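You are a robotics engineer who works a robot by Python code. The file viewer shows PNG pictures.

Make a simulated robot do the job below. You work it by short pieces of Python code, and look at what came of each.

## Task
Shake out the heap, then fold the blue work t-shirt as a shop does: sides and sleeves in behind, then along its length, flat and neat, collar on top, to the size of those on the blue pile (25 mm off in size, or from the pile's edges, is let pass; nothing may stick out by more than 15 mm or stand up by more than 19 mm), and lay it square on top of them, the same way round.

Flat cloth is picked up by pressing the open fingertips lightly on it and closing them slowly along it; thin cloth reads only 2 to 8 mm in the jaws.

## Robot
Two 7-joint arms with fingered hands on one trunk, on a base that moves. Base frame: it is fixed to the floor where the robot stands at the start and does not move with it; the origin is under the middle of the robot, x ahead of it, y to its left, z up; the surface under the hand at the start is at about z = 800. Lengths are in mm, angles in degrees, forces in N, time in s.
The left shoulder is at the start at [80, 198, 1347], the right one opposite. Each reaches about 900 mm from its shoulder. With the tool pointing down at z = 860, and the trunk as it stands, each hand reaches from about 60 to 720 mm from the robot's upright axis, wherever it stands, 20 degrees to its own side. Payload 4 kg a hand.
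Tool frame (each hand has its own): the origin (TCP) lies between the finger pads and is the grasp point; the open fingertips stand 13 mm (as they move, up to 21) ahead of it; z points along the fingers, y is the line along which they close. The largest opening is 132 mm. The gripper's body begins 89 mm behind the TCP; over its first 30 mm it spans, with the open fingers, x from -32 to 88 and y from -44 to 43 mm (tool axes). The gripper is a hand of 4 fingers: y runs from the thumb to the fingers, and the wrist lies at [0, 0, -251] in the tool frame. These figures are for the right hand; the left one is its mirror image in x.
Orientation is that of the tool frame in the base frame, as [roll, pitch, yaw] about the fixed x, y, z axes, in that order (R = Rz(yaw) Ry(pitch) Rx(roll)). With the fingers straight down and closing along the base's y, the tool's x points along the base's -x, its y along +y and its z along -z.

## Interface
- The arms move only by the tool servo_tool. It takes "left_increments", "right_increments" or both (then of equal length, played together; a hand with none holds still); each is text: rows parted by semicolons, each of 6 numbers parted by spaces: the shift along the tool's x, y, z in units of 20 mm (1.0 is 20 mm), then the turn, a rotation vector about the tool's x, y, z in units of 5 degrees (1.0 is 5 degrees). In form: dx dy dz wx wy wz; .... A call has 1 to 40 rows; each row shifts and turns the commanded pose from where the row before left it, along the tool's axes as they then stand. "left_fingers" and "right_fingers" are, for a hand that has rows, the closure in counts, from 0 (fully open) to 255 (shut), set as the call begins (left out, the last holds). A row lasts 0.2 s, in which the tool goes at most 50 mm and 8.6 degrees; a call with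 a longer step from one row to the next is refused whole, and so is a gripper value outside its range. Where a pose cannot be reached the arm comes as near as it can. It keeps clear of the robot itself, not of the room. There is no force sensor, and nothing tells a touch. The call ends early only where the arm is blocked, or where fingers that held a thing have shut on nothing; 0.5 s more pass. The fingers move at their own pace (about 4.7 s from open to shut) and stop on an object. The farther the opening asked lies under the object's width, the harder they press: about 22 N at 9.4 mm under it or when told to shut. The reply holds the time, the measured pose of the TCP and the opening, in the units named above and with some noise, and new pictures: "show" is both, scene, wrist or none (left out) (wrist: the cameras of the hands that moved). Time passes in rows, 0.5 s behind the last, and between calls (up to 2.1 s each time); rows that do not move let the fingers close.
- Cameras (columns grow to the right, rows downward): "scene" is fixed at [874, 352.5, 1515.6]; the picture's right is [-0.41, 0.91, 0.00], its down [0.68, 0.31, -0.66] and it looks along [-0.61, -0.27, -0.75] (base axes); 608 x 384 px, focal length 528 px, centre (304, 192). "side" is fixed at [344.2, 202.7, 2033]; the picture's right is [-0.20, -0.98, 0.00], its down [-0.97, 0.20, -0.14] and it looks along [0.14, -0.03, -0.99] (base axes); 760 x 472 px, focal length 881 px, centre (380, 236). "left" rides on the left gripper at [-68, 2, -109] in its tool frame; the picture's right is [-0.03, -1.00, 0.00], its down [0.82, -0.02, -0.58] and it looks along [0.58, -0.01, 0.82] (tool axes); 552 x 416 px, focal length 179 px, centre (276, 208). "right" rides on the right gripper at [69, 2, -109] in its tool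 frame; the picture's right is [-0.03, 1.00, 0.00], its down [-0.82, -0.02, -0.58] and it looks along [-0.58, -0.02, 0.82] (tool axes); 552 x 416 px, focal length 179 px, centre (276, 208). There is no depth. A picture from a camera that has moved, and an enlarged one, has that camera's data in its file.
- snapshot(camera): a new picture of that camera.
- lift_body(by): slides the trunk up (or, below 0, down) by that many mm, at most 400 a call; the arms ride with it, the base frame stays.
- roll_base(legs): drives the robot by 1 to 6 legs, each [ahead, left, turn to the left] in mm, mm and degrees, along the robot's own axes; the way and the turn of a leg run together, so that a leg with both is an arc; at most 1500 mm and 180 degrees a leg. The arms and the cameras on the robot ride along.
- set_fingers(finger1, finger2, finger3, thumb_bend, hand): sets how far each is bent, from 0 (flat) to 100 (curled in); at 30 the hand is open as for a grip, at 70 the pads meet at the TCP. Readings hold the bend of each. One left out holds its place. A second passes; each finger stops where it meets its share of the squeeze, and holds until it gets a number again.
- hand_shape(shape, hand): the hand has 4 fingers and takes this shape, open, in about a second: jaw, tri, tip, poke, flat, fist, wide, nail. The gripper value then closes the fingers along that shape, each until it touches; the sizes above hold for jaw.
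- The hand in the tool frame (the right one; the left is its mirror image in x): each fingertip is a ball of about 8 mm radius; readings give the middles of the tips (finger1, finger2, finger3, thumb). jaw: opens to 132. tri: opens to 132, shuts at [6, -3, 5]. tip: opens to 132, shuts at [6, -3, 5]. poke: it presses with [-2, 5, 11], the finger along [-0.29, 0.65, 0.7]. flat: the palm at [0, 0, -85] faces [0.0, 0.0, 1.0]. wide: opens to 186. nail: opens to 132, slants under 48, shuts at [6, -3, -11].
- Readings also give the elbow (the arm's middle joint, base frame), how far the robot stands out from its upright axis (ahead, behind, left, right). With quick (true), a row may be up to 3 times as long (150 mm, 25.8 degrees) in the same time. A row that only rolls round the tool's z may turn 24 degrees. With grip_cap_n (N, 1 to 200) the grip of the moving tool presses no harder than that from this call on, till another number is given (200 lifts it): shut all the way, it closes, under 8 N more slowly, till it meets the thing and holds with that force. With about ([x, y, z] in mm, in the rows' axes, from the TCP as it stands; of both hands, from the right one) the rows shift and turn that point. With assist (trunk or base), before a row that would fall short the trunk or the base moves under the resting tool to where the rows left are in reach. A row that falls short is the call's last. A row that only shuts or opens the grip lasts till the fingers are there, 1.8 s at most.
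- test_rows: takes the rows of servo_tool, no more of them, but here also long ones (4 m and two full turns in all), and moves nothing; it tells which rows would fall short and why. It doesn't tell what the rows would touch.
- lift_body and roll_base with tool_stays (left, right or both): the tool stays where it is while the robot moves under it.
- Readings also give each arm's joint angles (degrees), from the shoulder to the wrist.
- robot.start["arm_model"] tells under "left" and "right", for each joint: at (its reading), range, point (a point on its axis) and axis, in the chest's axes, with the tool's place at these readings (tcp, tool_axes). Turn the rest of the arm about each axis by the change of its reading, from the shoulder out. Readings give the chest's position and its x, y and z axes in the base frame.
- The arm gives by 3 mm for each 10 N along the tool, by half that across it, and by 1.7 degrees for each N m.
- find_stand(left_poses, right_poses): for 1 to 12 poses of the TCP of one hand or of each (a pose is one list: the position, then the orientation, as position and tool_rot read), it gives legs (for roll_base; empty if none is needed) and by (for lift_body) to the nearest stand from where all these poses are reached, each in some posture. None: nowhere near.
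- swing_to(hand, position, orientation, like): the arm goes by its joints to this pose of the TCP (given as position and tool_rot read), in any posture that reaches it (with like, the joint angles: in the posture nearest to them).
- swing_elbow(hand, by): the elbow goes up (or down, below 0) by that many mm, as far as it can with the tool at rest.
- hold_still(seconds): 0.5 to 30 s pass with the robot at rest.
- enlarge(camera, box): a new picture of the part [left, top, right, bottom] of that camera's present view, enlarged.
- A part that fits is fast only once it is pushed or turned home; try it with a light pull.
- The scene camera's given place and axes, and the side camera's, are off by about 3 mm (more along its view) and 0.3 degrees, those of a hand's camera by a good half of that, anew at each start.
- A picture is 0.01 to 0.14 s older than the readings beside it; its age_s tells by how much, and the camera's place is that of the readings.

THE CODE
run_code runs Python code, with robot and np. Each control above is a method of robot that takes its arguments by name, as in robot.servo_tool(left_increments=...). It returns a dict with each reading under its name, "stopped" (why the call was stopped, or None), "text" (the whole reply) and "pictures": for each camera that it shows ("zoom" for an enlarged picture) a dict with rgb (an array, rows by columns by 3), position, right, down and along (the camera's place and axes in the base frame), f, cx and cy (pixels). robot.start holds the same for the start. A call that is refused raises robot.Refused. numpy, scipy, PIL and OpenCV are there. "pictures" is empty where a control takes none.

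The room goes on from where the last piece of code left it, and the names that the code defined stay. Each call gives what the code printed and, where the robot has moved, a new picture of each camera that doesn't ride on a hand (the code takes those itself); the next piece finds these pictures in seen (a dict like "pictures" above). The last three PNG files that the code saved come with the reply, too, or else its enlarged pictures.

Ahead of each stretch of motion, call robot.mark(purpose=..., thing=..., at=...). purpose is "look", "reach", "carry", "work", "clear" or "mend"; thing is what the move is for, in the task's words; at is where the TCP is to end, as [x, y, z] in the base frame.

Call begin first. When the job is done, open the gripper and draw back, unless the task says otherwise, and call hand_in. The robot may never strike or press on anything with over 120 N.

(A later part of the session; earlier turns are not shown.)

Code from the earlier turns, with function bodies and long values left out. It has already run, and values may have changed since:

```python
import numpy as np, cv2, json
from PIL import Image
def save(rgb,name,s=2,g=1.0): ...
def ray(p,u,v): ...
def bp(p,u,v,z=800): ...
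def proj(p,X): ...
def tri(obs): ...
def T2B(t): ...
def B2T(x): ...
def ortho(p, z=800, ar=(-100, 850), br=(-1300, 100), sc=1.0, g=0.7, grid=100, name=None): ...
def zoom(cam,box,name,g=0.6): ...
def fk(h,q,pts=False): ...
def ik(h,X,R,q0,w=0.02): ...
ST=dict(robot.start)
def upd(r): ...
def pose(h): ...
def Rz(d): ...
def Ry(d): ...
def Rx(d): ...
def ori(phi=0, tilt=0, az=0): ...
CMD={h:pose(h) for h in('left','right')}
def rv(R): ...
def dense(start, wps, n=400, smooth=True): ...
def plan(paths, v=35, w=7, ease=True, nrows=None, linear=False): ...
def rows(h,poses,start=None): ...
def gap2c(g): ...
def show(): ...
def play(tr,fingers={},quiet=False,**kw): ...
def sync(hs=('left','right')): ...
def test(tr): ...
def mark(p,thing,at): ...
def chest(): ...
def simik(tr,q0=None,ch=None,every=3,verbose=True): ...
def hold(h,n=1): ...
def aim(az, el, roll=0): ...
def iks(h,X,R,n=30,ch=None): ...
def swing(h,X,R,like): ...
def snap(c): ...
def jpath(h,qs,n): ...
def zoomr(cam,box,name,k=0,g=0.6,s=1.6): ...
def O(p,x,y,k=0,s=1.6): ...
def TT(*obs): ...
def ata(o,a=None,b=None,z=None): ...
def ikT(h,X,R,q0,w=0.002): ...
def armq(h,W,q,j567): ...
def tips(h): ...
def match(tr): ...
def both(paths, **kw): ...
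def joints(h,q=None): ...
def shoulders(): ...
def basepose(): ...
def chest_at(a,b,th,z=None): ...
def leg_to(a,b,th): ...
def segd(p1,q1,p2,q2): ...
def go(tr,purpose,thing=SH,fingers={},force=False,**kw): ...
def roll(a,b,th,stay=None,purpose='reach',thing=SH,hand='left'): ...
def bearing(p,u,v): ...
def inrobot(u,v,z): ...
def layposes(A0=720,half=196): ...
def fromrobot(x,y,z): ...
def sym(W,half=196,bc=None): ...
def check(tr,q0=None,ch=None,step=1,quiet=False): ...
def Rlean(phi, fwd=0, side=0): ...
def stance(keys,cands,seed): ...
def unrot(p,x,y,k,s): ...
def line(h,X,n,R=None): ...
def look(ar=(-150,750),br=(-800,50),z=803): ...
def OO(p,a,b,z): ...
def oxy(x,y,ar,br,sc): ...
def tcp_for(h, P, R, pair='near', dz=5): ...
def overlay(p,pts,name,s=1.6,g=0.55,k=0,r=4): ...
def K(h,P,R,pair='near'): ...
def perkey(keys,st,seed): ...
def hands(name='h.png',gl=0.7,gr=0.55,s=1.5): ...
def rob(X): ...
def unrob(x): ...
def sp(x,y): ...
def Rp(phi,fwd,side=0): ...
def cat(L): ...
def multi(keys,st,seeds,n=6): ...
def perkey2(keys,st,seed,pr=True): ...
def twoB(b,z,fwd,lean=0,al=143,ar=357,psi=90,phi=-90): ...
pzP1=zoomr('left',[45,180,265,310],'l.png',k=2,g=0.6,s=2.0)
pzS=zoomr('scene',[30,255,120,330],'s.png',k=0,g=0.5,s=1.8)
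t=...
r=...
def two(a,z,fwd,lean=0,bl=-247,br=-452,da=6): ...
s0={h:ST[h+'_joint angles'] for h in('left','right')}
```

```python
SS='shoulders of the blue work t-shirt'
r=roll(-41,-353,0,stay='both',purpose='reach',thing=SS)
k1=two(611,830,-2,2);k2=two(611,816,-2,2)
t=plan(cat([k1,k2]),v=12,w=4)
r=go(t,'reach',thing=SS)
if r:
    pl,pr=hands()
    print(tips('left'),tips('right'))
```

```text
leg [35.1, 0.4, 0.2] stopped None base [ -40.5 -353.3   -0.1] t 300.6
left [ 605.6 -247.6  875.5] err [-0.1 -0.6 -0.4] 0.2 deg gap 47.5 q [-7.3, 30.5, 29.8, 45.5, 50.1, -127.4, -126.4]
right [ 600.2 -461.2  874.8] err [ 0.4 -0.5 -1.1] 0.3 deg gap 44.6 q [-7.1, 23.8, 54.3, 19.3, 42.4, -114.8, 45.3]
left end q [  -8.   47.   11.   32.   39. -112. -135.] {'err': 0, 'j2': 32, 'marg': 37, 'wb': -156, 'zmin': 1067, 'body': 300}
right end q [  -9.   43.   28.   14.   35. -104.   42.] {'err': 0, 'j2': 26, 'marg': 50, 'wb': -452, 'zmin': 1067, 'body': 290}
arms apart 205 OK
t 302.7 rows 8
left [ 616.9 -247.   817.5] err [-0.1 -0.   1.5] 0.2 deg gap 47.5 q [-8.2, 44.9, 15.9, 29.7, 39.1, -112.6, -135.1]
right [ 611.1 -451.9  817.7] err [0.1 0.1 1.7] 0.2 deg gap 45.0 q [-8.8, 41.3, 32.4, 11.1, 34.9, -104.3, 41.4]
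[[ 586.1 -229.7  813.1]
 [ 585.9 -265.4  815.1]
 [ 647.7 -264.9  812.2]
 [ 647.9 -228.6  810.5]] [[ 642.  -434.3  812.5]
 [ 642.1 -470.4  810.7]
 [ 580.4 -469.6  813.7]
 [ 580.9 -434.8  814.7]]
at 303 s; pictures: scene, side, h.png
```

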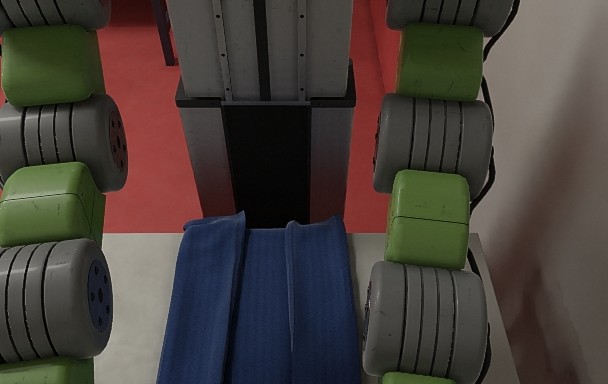

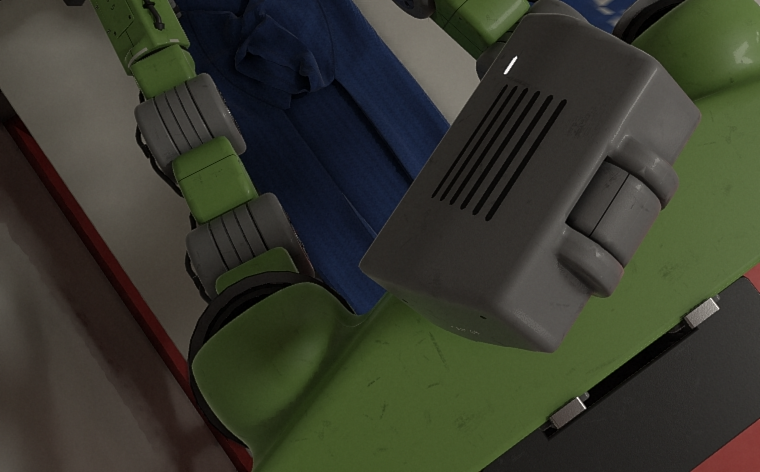

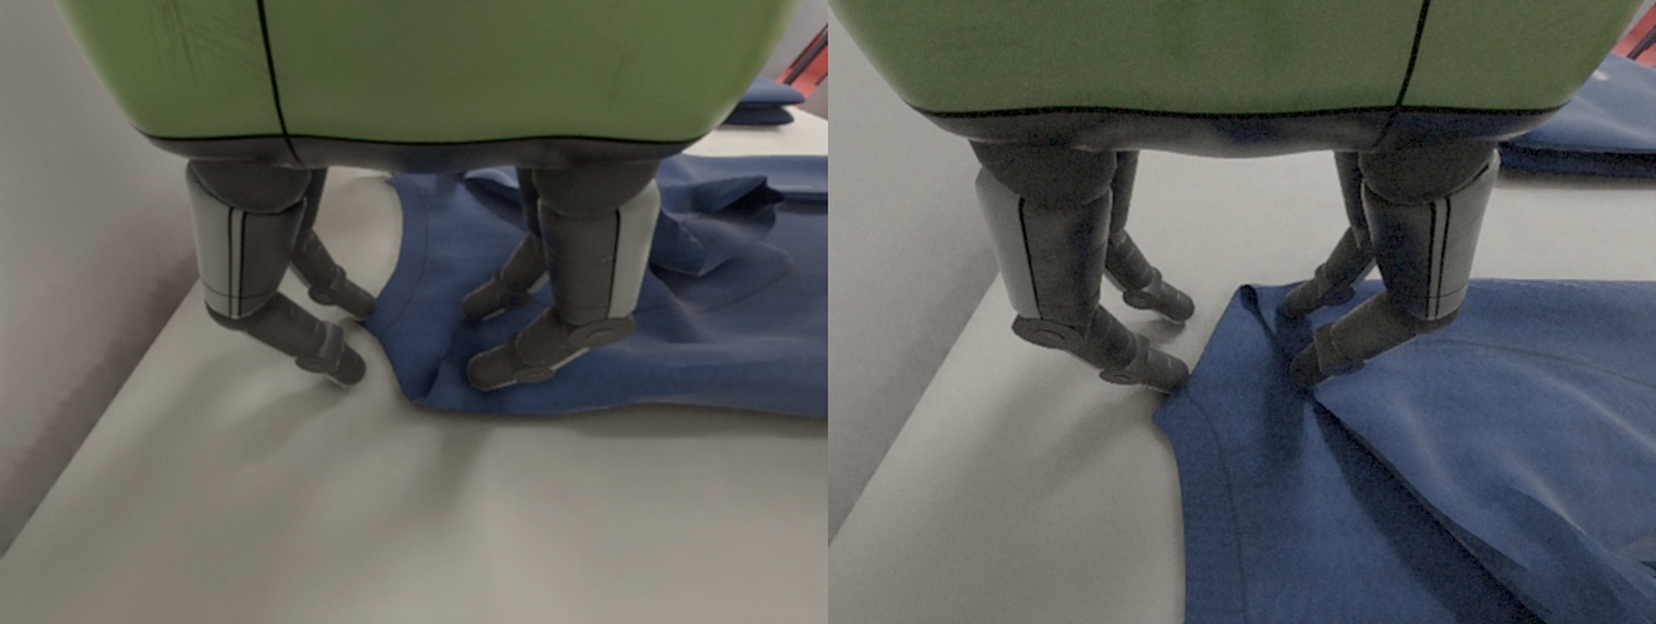

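```python
k3=two(589,815,-2,2)
t={h:line(h,k3[h][0],9,k3[h][1])+[k3[h]]*2 for h in k3}
r=go(t,'reach',thing=SS,fingers={'left':255,'right':255})
if r and not r['stopped']:
    pzl=zoomr('left',[200,90,350,250],'l0.png',k=2,g=0.6,s=1.4);pzr=zoomr('right',[200,90,350,250],'r0.png',k=2,g=0.55,s=1.4)
    Image.fromarray(np.hstack([np.array(Image.open('l0.png')),np.array(Image.open('r0.png'))])).save('g.png')
    r=go(plan(cat([two(572,848,4,2),two(545,875,10,2)]),v=16,w=4),'work')
    pl,pr=hands()
```

```text
left end q [  -8.   36.   23.   35.   42. -117. -132.] {'err': 0, 'j2': 36, 'marg': 37, 'wb': -156, 'zmin': 1066, 'body': 306}
right end q [  -9.   32.   42.   12.   36. -107.   43.] {'err': 0, 'j2': 32, 'marg': 57, 'wb': -452, 'zmin': 1066, 'body': 299}
arms apart 205 OK
t 305.5 rows 11
left [ 595.5 -247.1  818.9] err [ 0.5 -0.1  3.9] 0.2 deg gap 0.0 q [-8.5, 35.0, 25.7, 33.4, 41.8, -117.7, -131.9]
right [ 589.8 -451.9  818.4] err [0.8 0.1 3.4] 0.4 deg gap 0.0 q [-9.2, 30.8, 40.0, 19.1, 38.1, -111.0, 45.1]
left end q [ -10.    7.   48.   57.   46. -128. -125.] {'err': 0, 'j2': 7, 'marg': 36, 'wb': -156, 'zmin': 1040, 'body': 255}
right end q [ -11.   -1.   68.   39.   40. -118.   51.] {'err': 0, 'j2': -1, 'marg': 46, 'wb': -452, 'zmin': 1070, 'body': 246}
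arms apart 205 OK
t 307.6 rows 7
left [ 550.8 -247.3  875.1] err [-0.2 -0.3  0.1] 0.1 deg gap 0.0 q [-10.3, 5.7, 49.5, 57.3, 45.8, -127.9, -124.3]
right [ 545.3 -451.9  875.6] err [0.3 0.1 0.6] 0.2 deg gap 0.0 q [-11.0, -1.9, 69.9, 37.8, 39.6, -117.6, 50.2]
at 308 s; pictures: scene, side, r0.png, g.png, h.png
```

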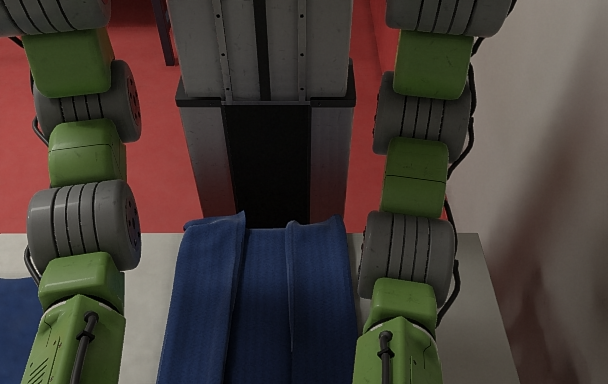

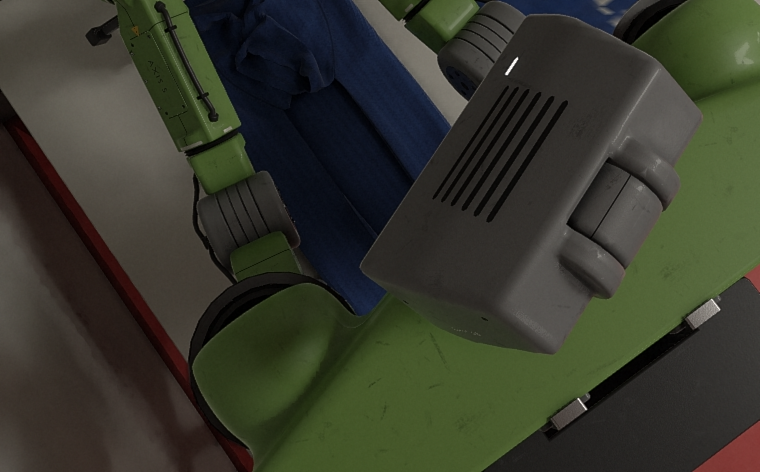

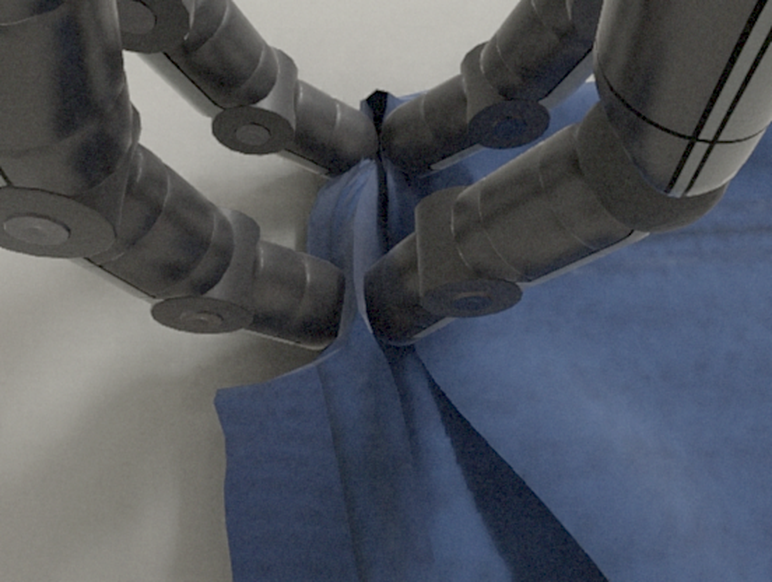

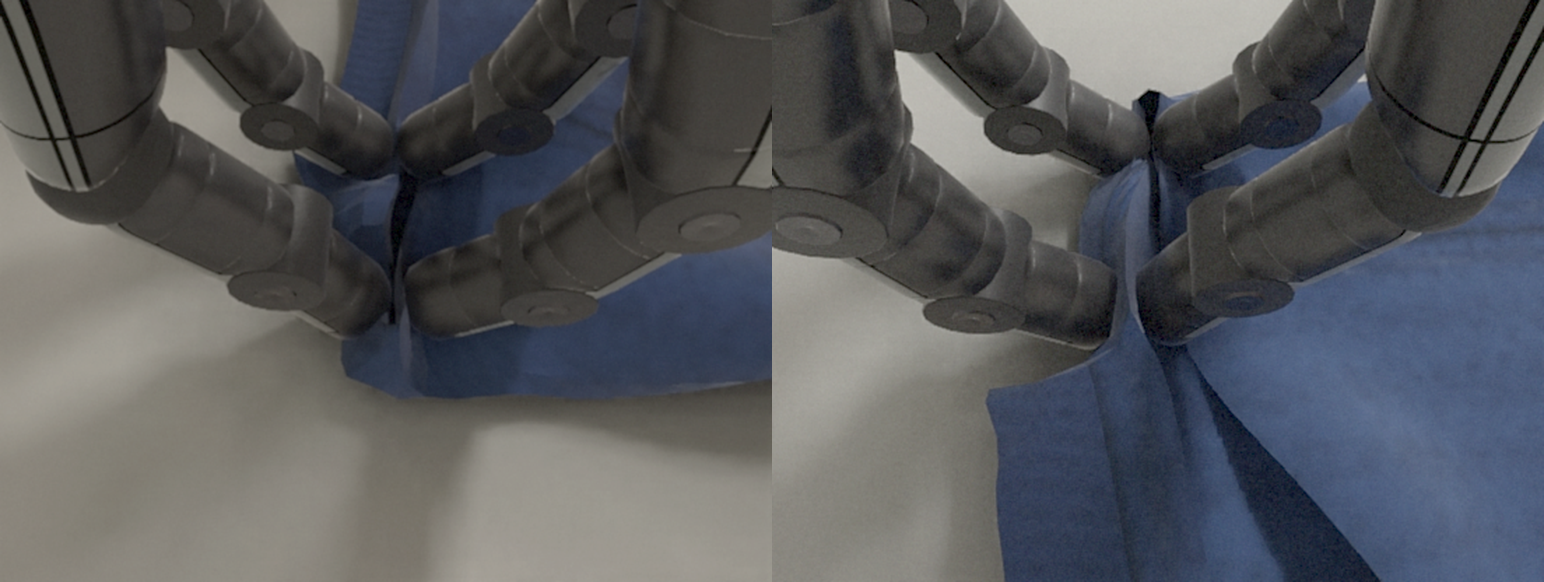

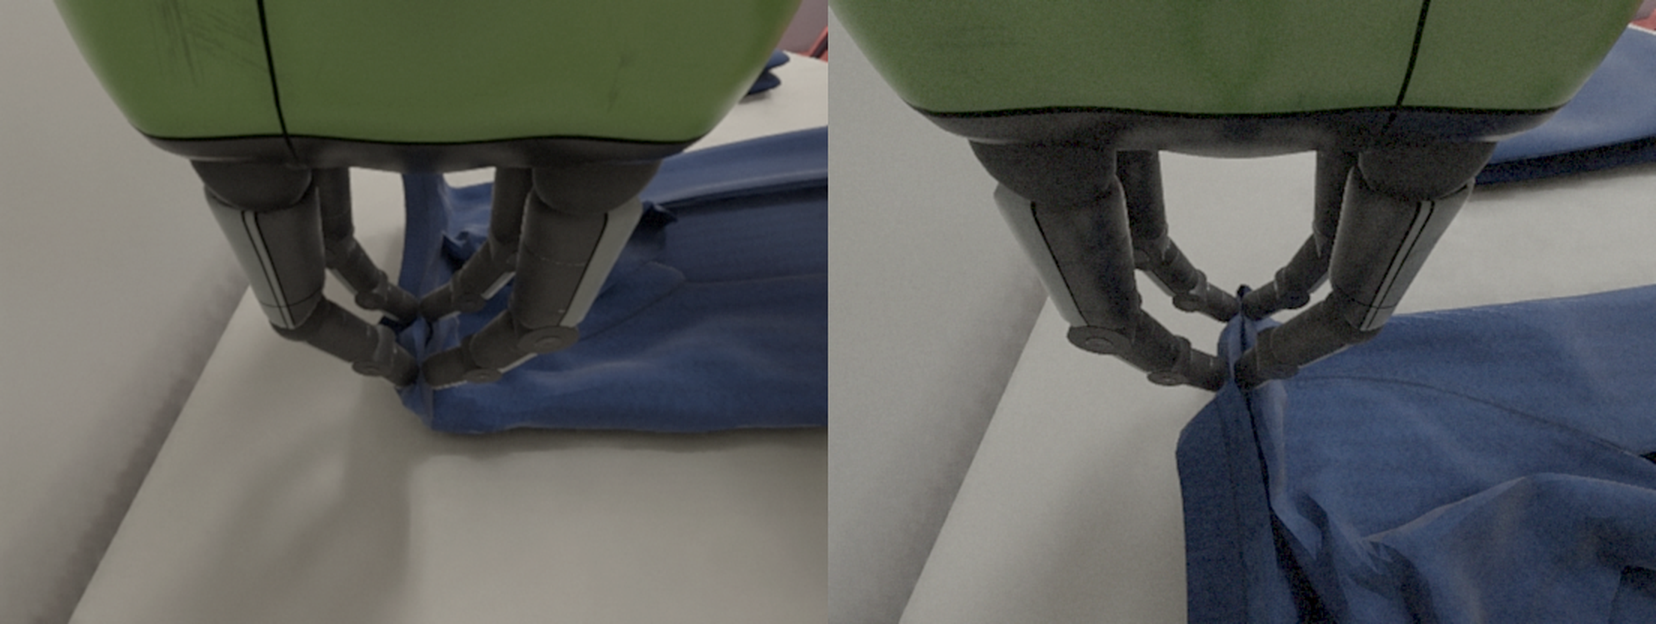

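```python
t=plan(cat([two(470,945,24,2),two(385,1025,38,2)]),v=28,w=5)
r=go(t,'work')
if r and not r['stopped']:
    r=roll(-455,-352,0,stay='both',purpose='work')
    pl,pr=hands()
    ps=snap('side');ortho(ps,z=808,ar=(-100,700),br=(-800,-150),sc=1.4,g=0.5,grid=50,name='o.png')
```

```text
left end q [ -23.  -40.   64.  117.   36. -132. -117.] {'err': 0, 'j2': -40, 'marg': 32, 'wb': -114, 'zmin': 1007, 'body': 229}
right end q [ -26.  -60.   84.  107.   25. -117.   58.] {'err': 0, 'j2': -60, 'marg': 46, 'wb': -452, 'zmin': 1050, 'body': 229}
arms apart 205 NOT OK
NOT RUN
at 308 s; pictures: scene, side
```

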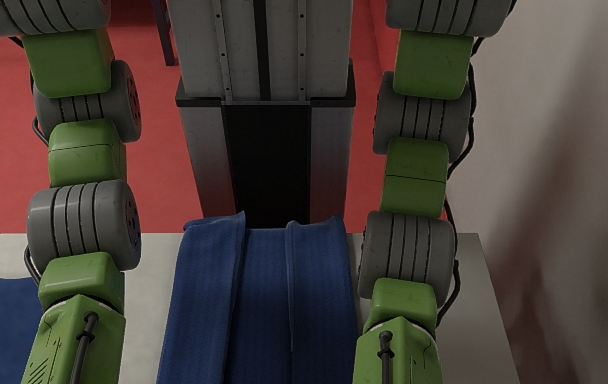

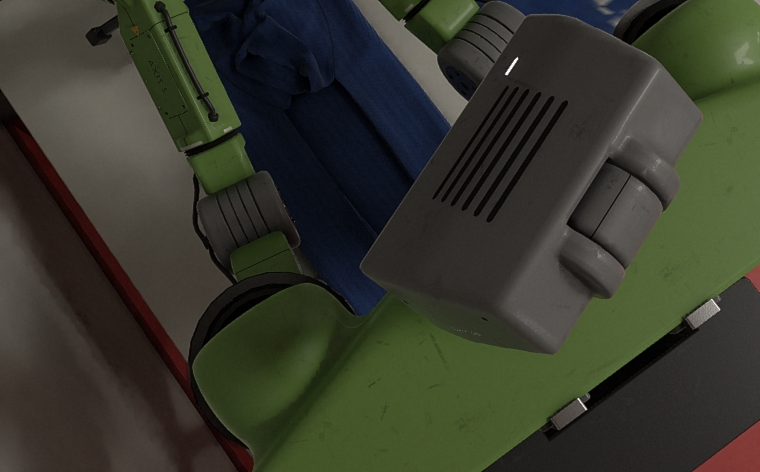

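```python
s0={h:ST[h+'_joint angles'] for h in('left','right')}
zt=1277
q,_=perkey2(cat([two(500,915,14,2),two(460,955,18,2),two(435,980,22,2)]),(-40,-353,0,zt),s0)
for ab in (-340,-360):
    q1=q
    for a_ in np.linspace(-40,ab,6)[1:]: q1,w=perkey2(cat([two(435,980,22,2)]),(a_,-353,0,zt),q1,pr=False)
    print(ab,np.round(w),q1['left'].round(),q1['right'].round())
    q2,_=perkey2(cat([two(400,1010,30,2),two(360,1045,38,2)]),(ab,-353,0,zt),q1)
    d=-490-ab
    q3,_=perkey2(cat([two(360+d,1045,38,2),two(100,935,42,2),two(-10,835,45,2),two(-40,815,55,8)]),(-490,-353,0,zt),q2)
```

```text
(-40, -353, 0, 1277) 205/0/231/29/-17 205/0/228/23/-32 205/0/228/21/-41 [ -15.  -27.   73.   87.   52. -142. -112.] [ -17.  -42.   92.   73.   41. -128.   60.]
-340 [205.   0. 330.  30.  51.] [  -8.   55.   18.   32.   30. -100. -142.] [ -8.  51.  29.  22.  28. -97.  37.]
(-340, -353, 0, 1277) 205/0/293/34/28 205/0/265/36/12 [ -10.   20.   42.   68.   33. -113. -135.] [ -11.   13.   58.   56.   30. -107.   43.]
(-490, -353, 0, 1277) 205/0/265/36/12 205/0/232/33/-19 205/0/235/33/-40 205/0/233/23/-47 [ -18.  -38.   19.  113.    1.  -45. -149.] [-21. -47.  33. 104.  -4. -43.  35.]
-360 [205.   0. 344.  27.  63.] [  -8.   67.    7.   25.   27.  -92. -145.] [ -8.  63.  16.  19.  26. -91.  35.]
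(-360, -353, 0, 1277) 205/0/305/32/36 205/0/276/35/19 [ -10.   26.   35.   68.   32. -111. -136.] [ -10.   20.   49.   57.   30. -107.   42.]
(-490, -353, 0, 1277) 205/0/276/35/19 205/0/234/33/-15 205/0/234/33/-36 205/0/233/23/-43 [ -18.  -36.   15.  115.    1.  -46. -149.] [-21. -44.  27. 108.  -3. -44.  35.]
at 308 s; pictures: none, as the robot has not moved
```

```python
r=go(plan(cat([two(490,925,15,2),two(437,978,22,2)]),v=26,w=5),'work')
if r and not r['stopped']:
    r=roll(-345,-352,0,stay='both',purpose='work')
    if not r['stopped']:
        r=go(plan(cat([two(362,1048,38,2)]),v=26,w=5),'work')
    pl,pr=hands()
    ps=snap('side');ortho(ps,z=808,ar=(-100,700),br=(-800,-150),sc=1.4,g=0.5,grid=50,name='o.png')
```

```text
left end q [ -15.  -27.   73.   86.   52. -143. -112.] {'err': 0, 'j2': -27, 'marg': 21, 'wb': -136, 'zmin': 1033, 'body': 228}
right end q [ -17.  -41.   92.   73.   42. -129.   61.] {'err': 0, 'j2': -41, 'marg': 35, 'wb': -452, 'zmin': 1069, 'body': 229}
arms apart 205 OK
t 310.6 rows 8
left [ 442.7 -247.2  977.8] err [-0.3 -0.2 -0.2] 0.2 deg gap 0.0 q [-15.3, -28.1, 74.8, 85.3, 52.1, -142.8, -111.2]
right [ 436.3 -452.3  978.3] err [-0.7 -0.3  0.3] 0.3 deg gap 0.0 q [-16.5, -38.1, 87.7, 77.2, 44.6, -133.1, 62.9]
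leg [-304.6, 1.0, 0.1] stopped None base [-348.7 -353.6   -0.2] t 317.6
left [ 443.1 -250.3  976.5] err [ 0.1 -3.3 -1.5] 0.2 deg gap 0.0 q [-8.0, 55.5, 21.1, 27.8, 29.0, -98.5, -142.3]
right [ 435.9 -455.   977.1] err [-1.1 -3.  -0.9] 0.3 deg gap 0.0 q [-8.3, 51.8, 29.7, 22.0, 28.3, -97.4, 37.2]
left end q [ -10.   19.   49.   61.   32. -111. -136.] {'err': 0, 'j2': 19, 'marg': 30, 'wb': -156, 'zmin': 1082, 'body': 275}
right end q [ -11.   14.   60.   52.   29. -107.   43.] {'err': 0, 'j2': 14, 'marg': 57, 'wb': -452, 'zmin': 1095, 'body': 267}
arms apart 205 OK
t 319.2 rows 6
left [ 366.8 -247.2 1048. ] err [-1.2 -0.2  0. ] 0.2 deg gap 0.0 q [-9.9, 17.7, 51.3, 60.0, 31.9, -110.7, -136.3]
right [ 360.9 -452.2 1048.6] err [-1.1 -0.2  0.6] 0.2 deg gap 0.0 q [-10.7, 12.6, 63.1, 50.0, 29.4, -106.5, 42.2]
at 319 s; pictures: scene, side, h.png, o.png
```

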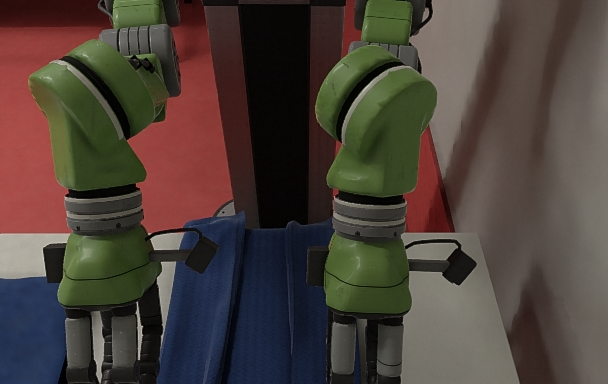

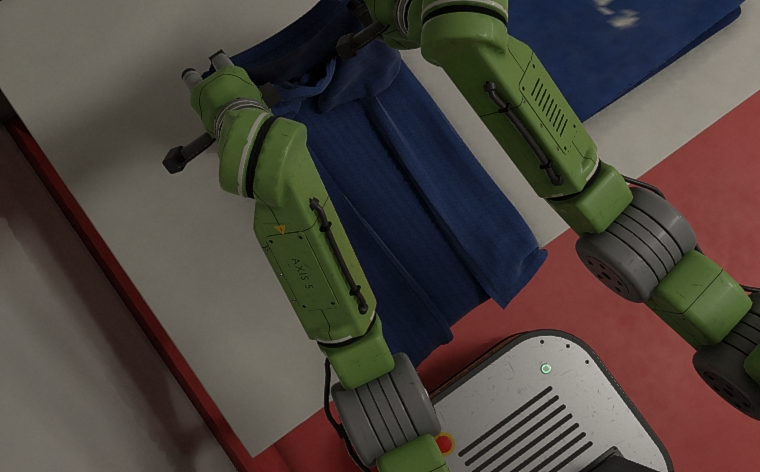

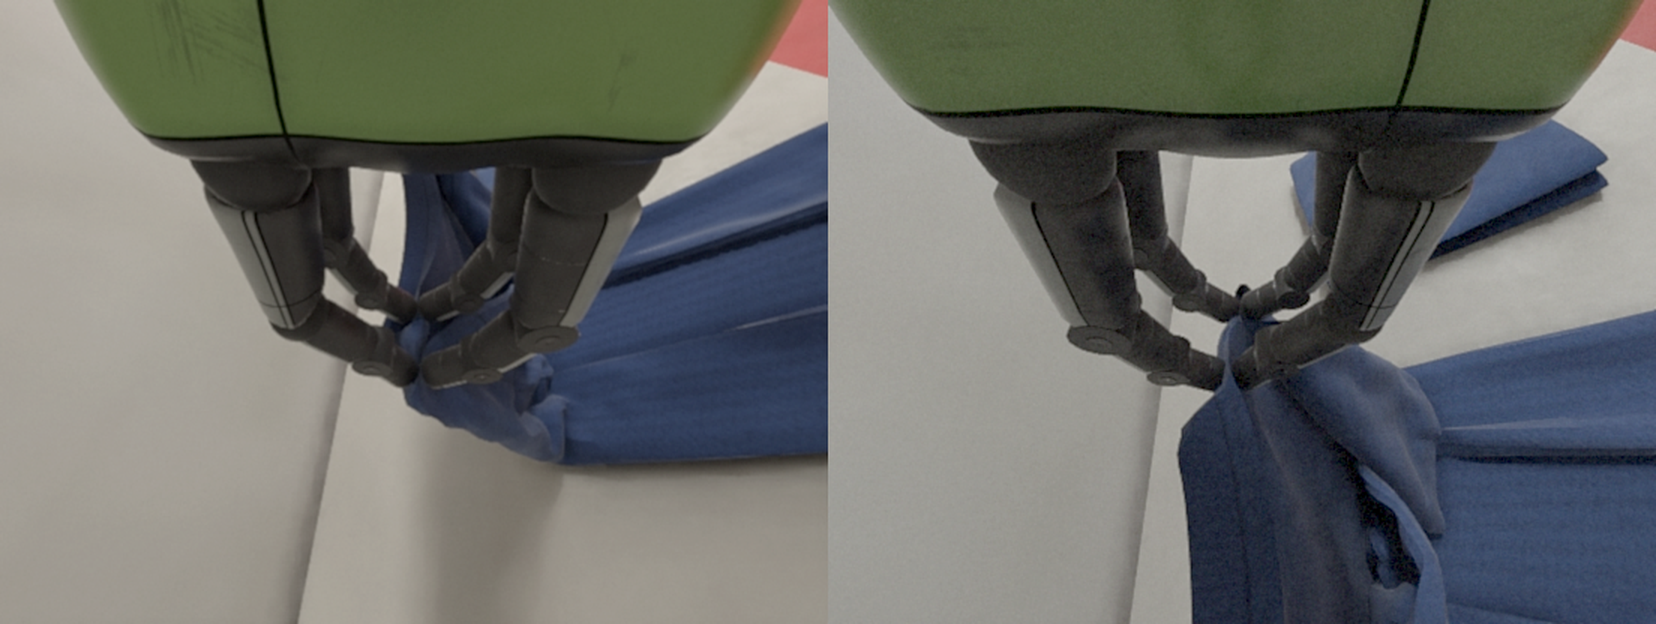

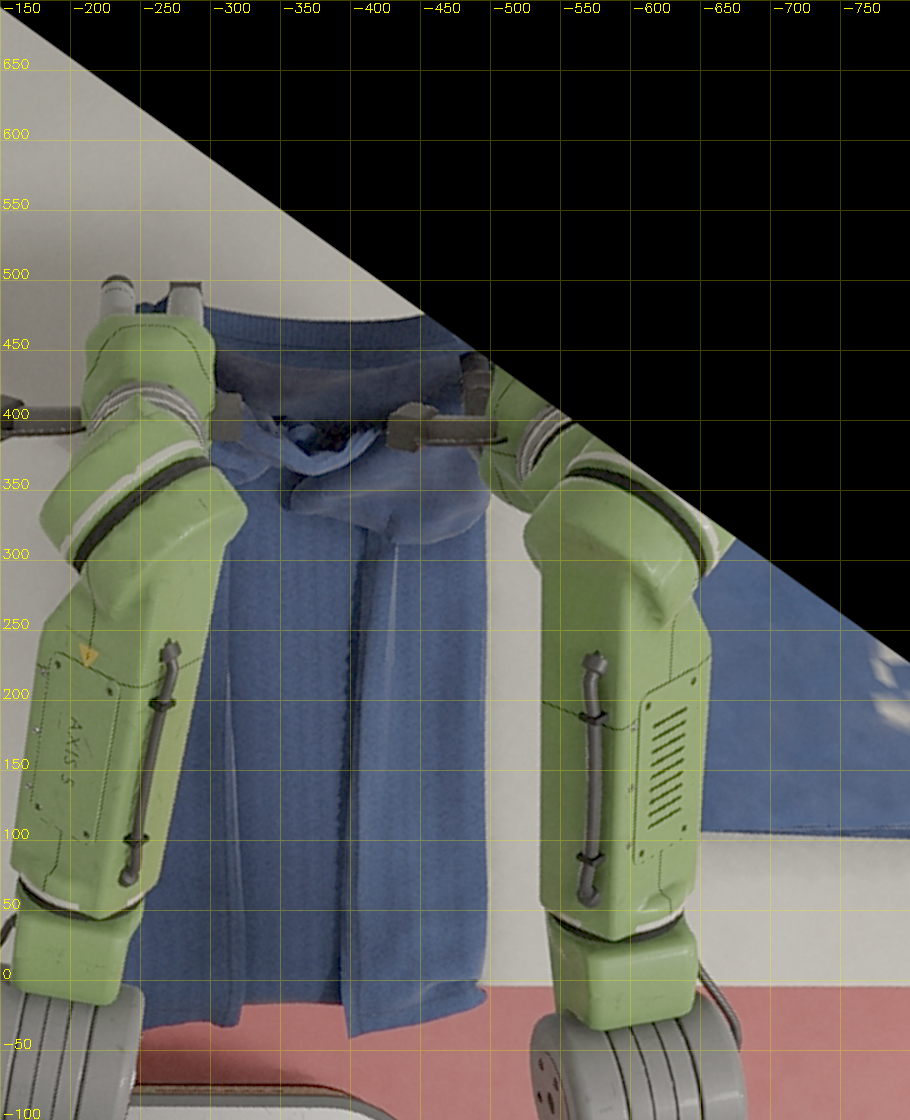

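```python
pz=zoomr('side',[230,0,440,160],'o.png',k=0,g=0.45,s=1.4)
pzr=zoomr('right',[110,0,330,200],'r.png',k=2,g=0.5,s=1.8)
pzl=zoomr('left',[140,80,300,300],'l.png',k=2,g=0.55,s=1.8)
```

```text
at 319 s; pictures: o.png, r.png, l.png
```

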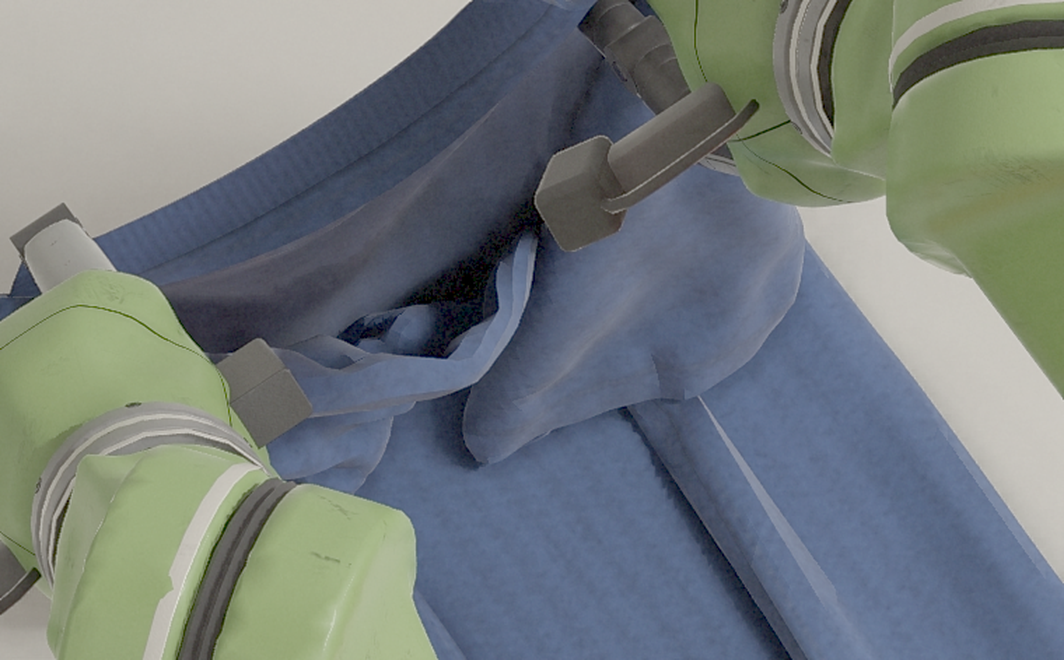

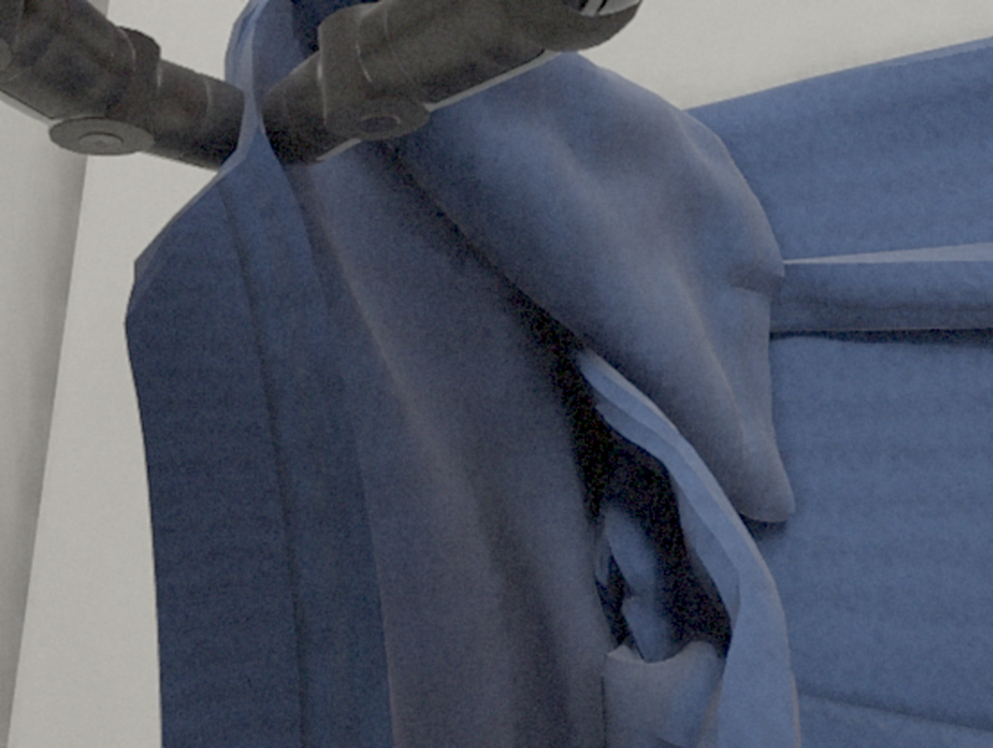

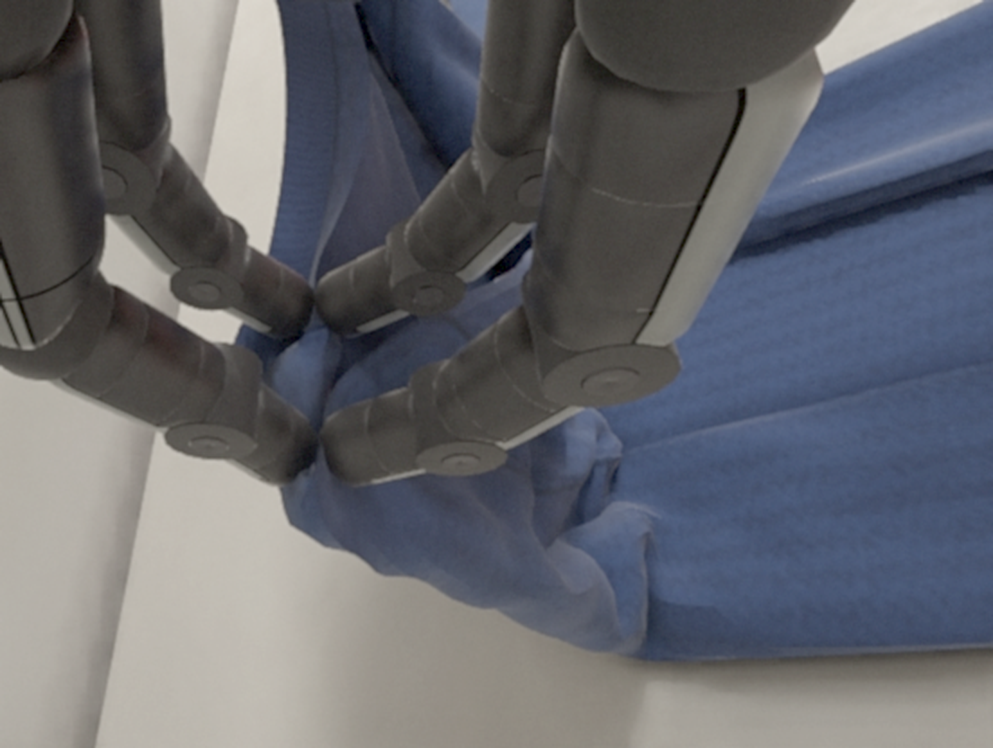

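```python
r=roll(-488,-352,0,stay='both',purpose='work')
if not r['stopped']:
    r=go(plan(cat([two(315,1098,42,2),two(272,1135,46,2)]),v=26,w=5),'work')
    pl,pr=hands()
    pz=zoomr('side',[230,0,470,200],'o.png',k=0,g=0.45,s=1.4)
    psc=snap('scene');save(psc['rgb'],'s.png',1.8,0.5)
```

```text
leg [-139.4, 1.3, 0.2] stopped None base [-483.5 -353.6   -0.2] t 322.7
left [ 369.  -249.7 1048.5] err [ 1.  -2.7  0.5] 0.1 deg gap 0.0 q [-8.0, 60.1, 19.1, 28.7, 20.7, -82.5, -148.9]
right [ 362.5 -454.1 1048.4] err [ 0.5 -2.1  0.4] 0.2 deg gap 0.0 q [-8.1, 56.2, 27.6, 23.1, 19.9, -81.5, 31.1]
left end q [  -9.   31.   48.   54.   28. -105. -140.] {'err': 0, 'j2': 31, 'marg': 23, 'wb': -154, 'zmin': 1251, 'body': 295}
right end q [ -10.   26.   59.   45.   26. -102.   39.] {'err': 0, 'j2': 26, 'marg': 62, 'wb': -452, 'zmin': 1251, 'body': 288}
arms apart 205 OK
t 325.4 rows 7
left [ 276.6 -247.2 1135.9] err [-1.4 -0.2  0.9] 0.3 deg gap 0.0 q [-9.6, 29.8, 49.9, 53.7, 28.7, -105.9, -139.5]
right [ 272.  -451.6 1134.3] err [-0.   0.4 -0.7] 0.3 deg gap 0.0 q [-10.2, 25.3, 61.0, 43.6, 26.2, -101.5, 39.2]
at 328 s; pictures: scene, side, h.png, o.png, s.png
```

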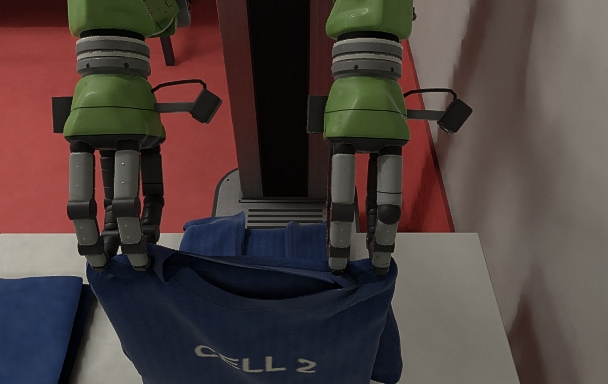

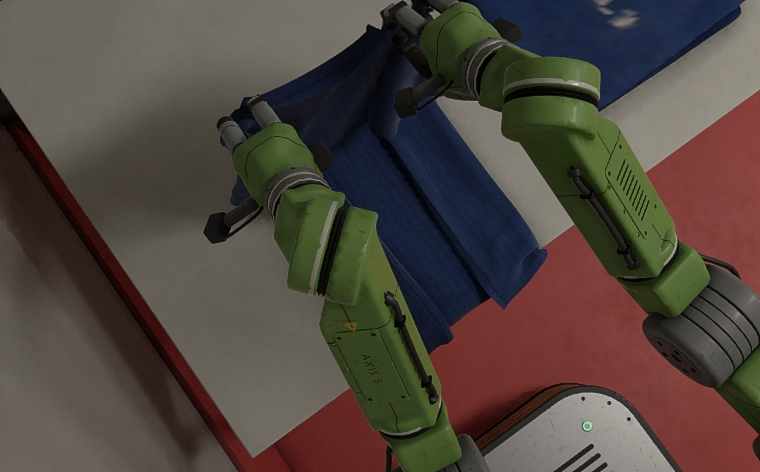

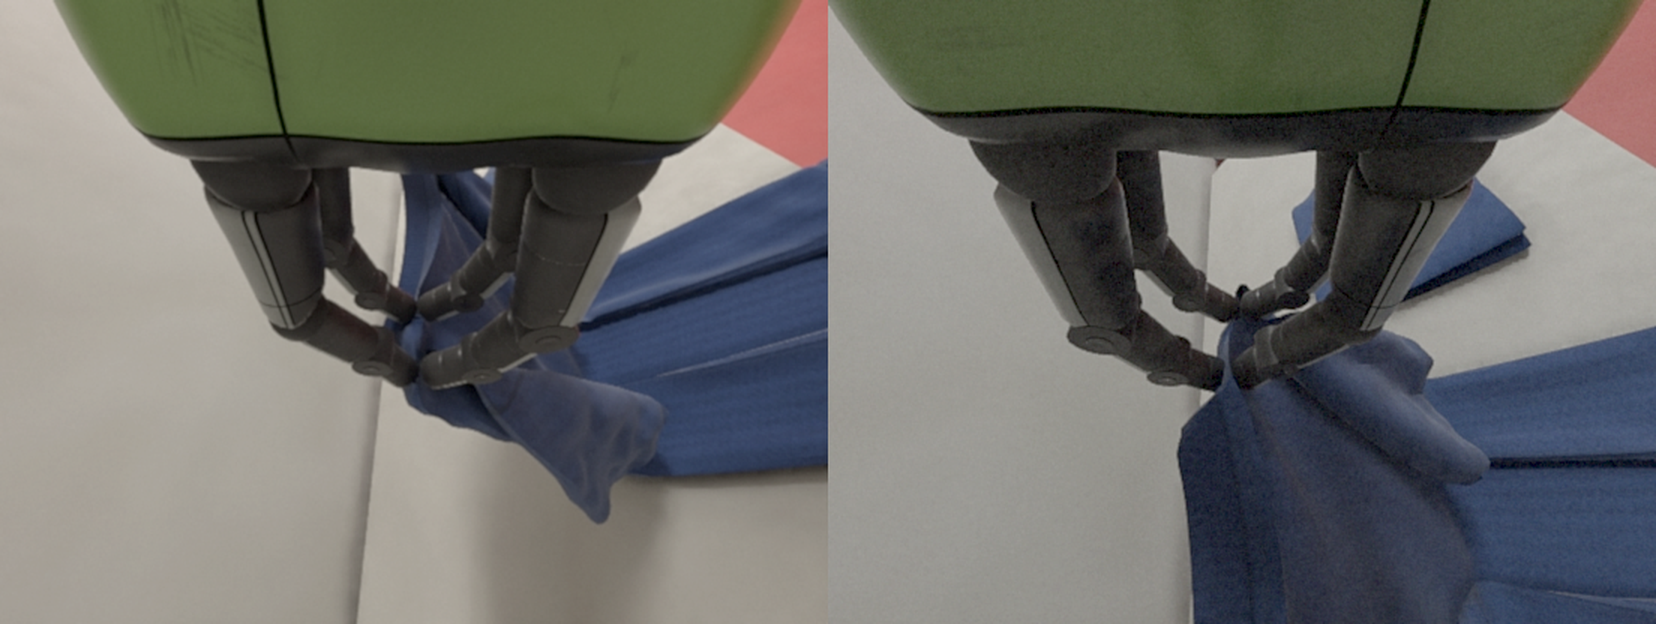

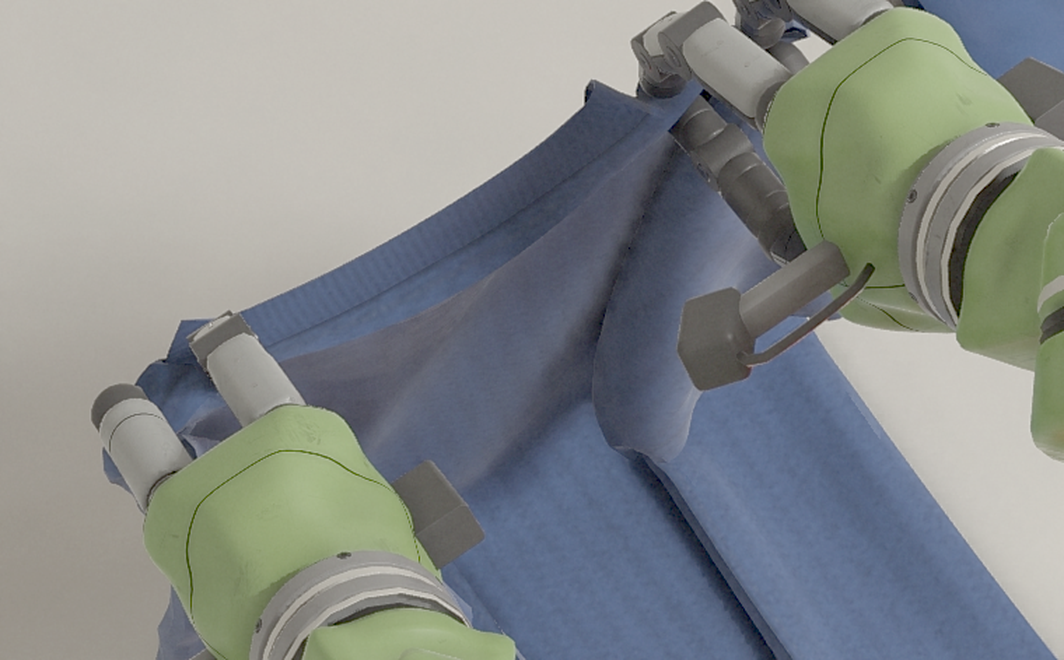

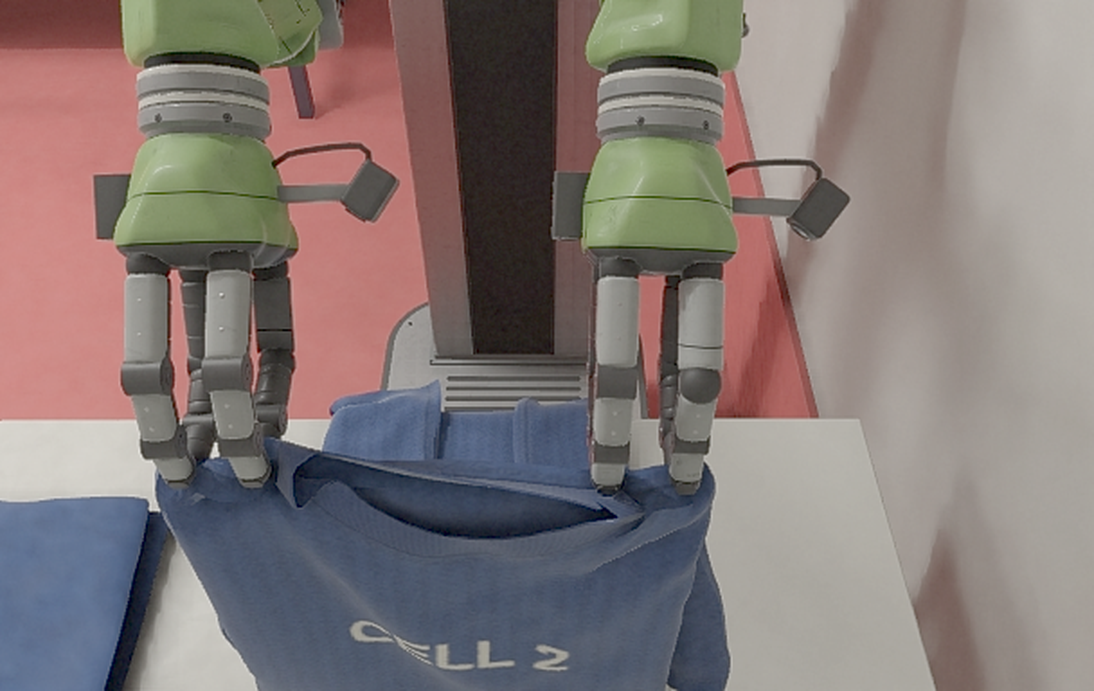

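```python
r=go(plan(cat([two(330,1072,46,2),two(385,1012,46,2)]),v=24,w=5),'mend')
if r and not r['stopped']:
    q={h:ST[h+'_joint angles'] for h in('left','right')}
    for a_ in np.linspace(-483,-165,6)[1:]: q,w=perkey2(cat([two(385,1012,46,2)]),(a_,-353,0,1277),q,pr=False)
    print(np.round(w),q)
    perkey2(cat([two(490,915,36,2),two(590,826,25,2)]),(-165,-353,0,1277),q)
    pl,pr=hands()
    pz=zoomr('side',[150,0,470,200],'o.png',k=0,g=0.45,s=1.4)
```

```text
left end q [  -8.   57.   15.   30.   13.  -65. -154.] {'err': 0, 'j2': 31, 'marg': 18, 'wb': -154, 'zmin': 1187, 'body': 296}
right end q [ -8.  54.  23.  25.  13. -65.  26.] {'err': 0, 'j2': 27, 'marg': 65, 'wb': -452, 'zmin': 1187, 'body': 289}
arms apart 205 OK
t 330.5 rows 9
left [ 390.  -247.4 1012.4] err [-1.  -0.4  0.4] 0.3 deg gap 0.0 q [-7.9, 54.9, 17.2, 31.1, 14.2, -67.2, -153.8]
right [ 385.6 -452.1 1011.7] err [ 0.6 -0.1 -0.3] 0.2 deg gap 0.0 q [-8.3, 51.6, 25.1, 25.1, 13.0, -65.2, 26.3]
[205.   0. 230.  38. -30.] {'left': array([ -15.6,  -21.4,   55. ,  100.1,   25.1, -107.4, -134.5]), 'right': array([ -17.2,  -30.2,   67.1,   92.6,   21.4, -102.1,   44.7])}
(-165, -353, 0, 1277) 205/0/244/30/-2 205/0/313/21/40 [  -8.   45.   10.   35.   20.  -76. -150.] [ -9.  41.  17.  31.  19. -76.  30.]
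at 331 s; pictures: scene, side, h.png, o.png
```

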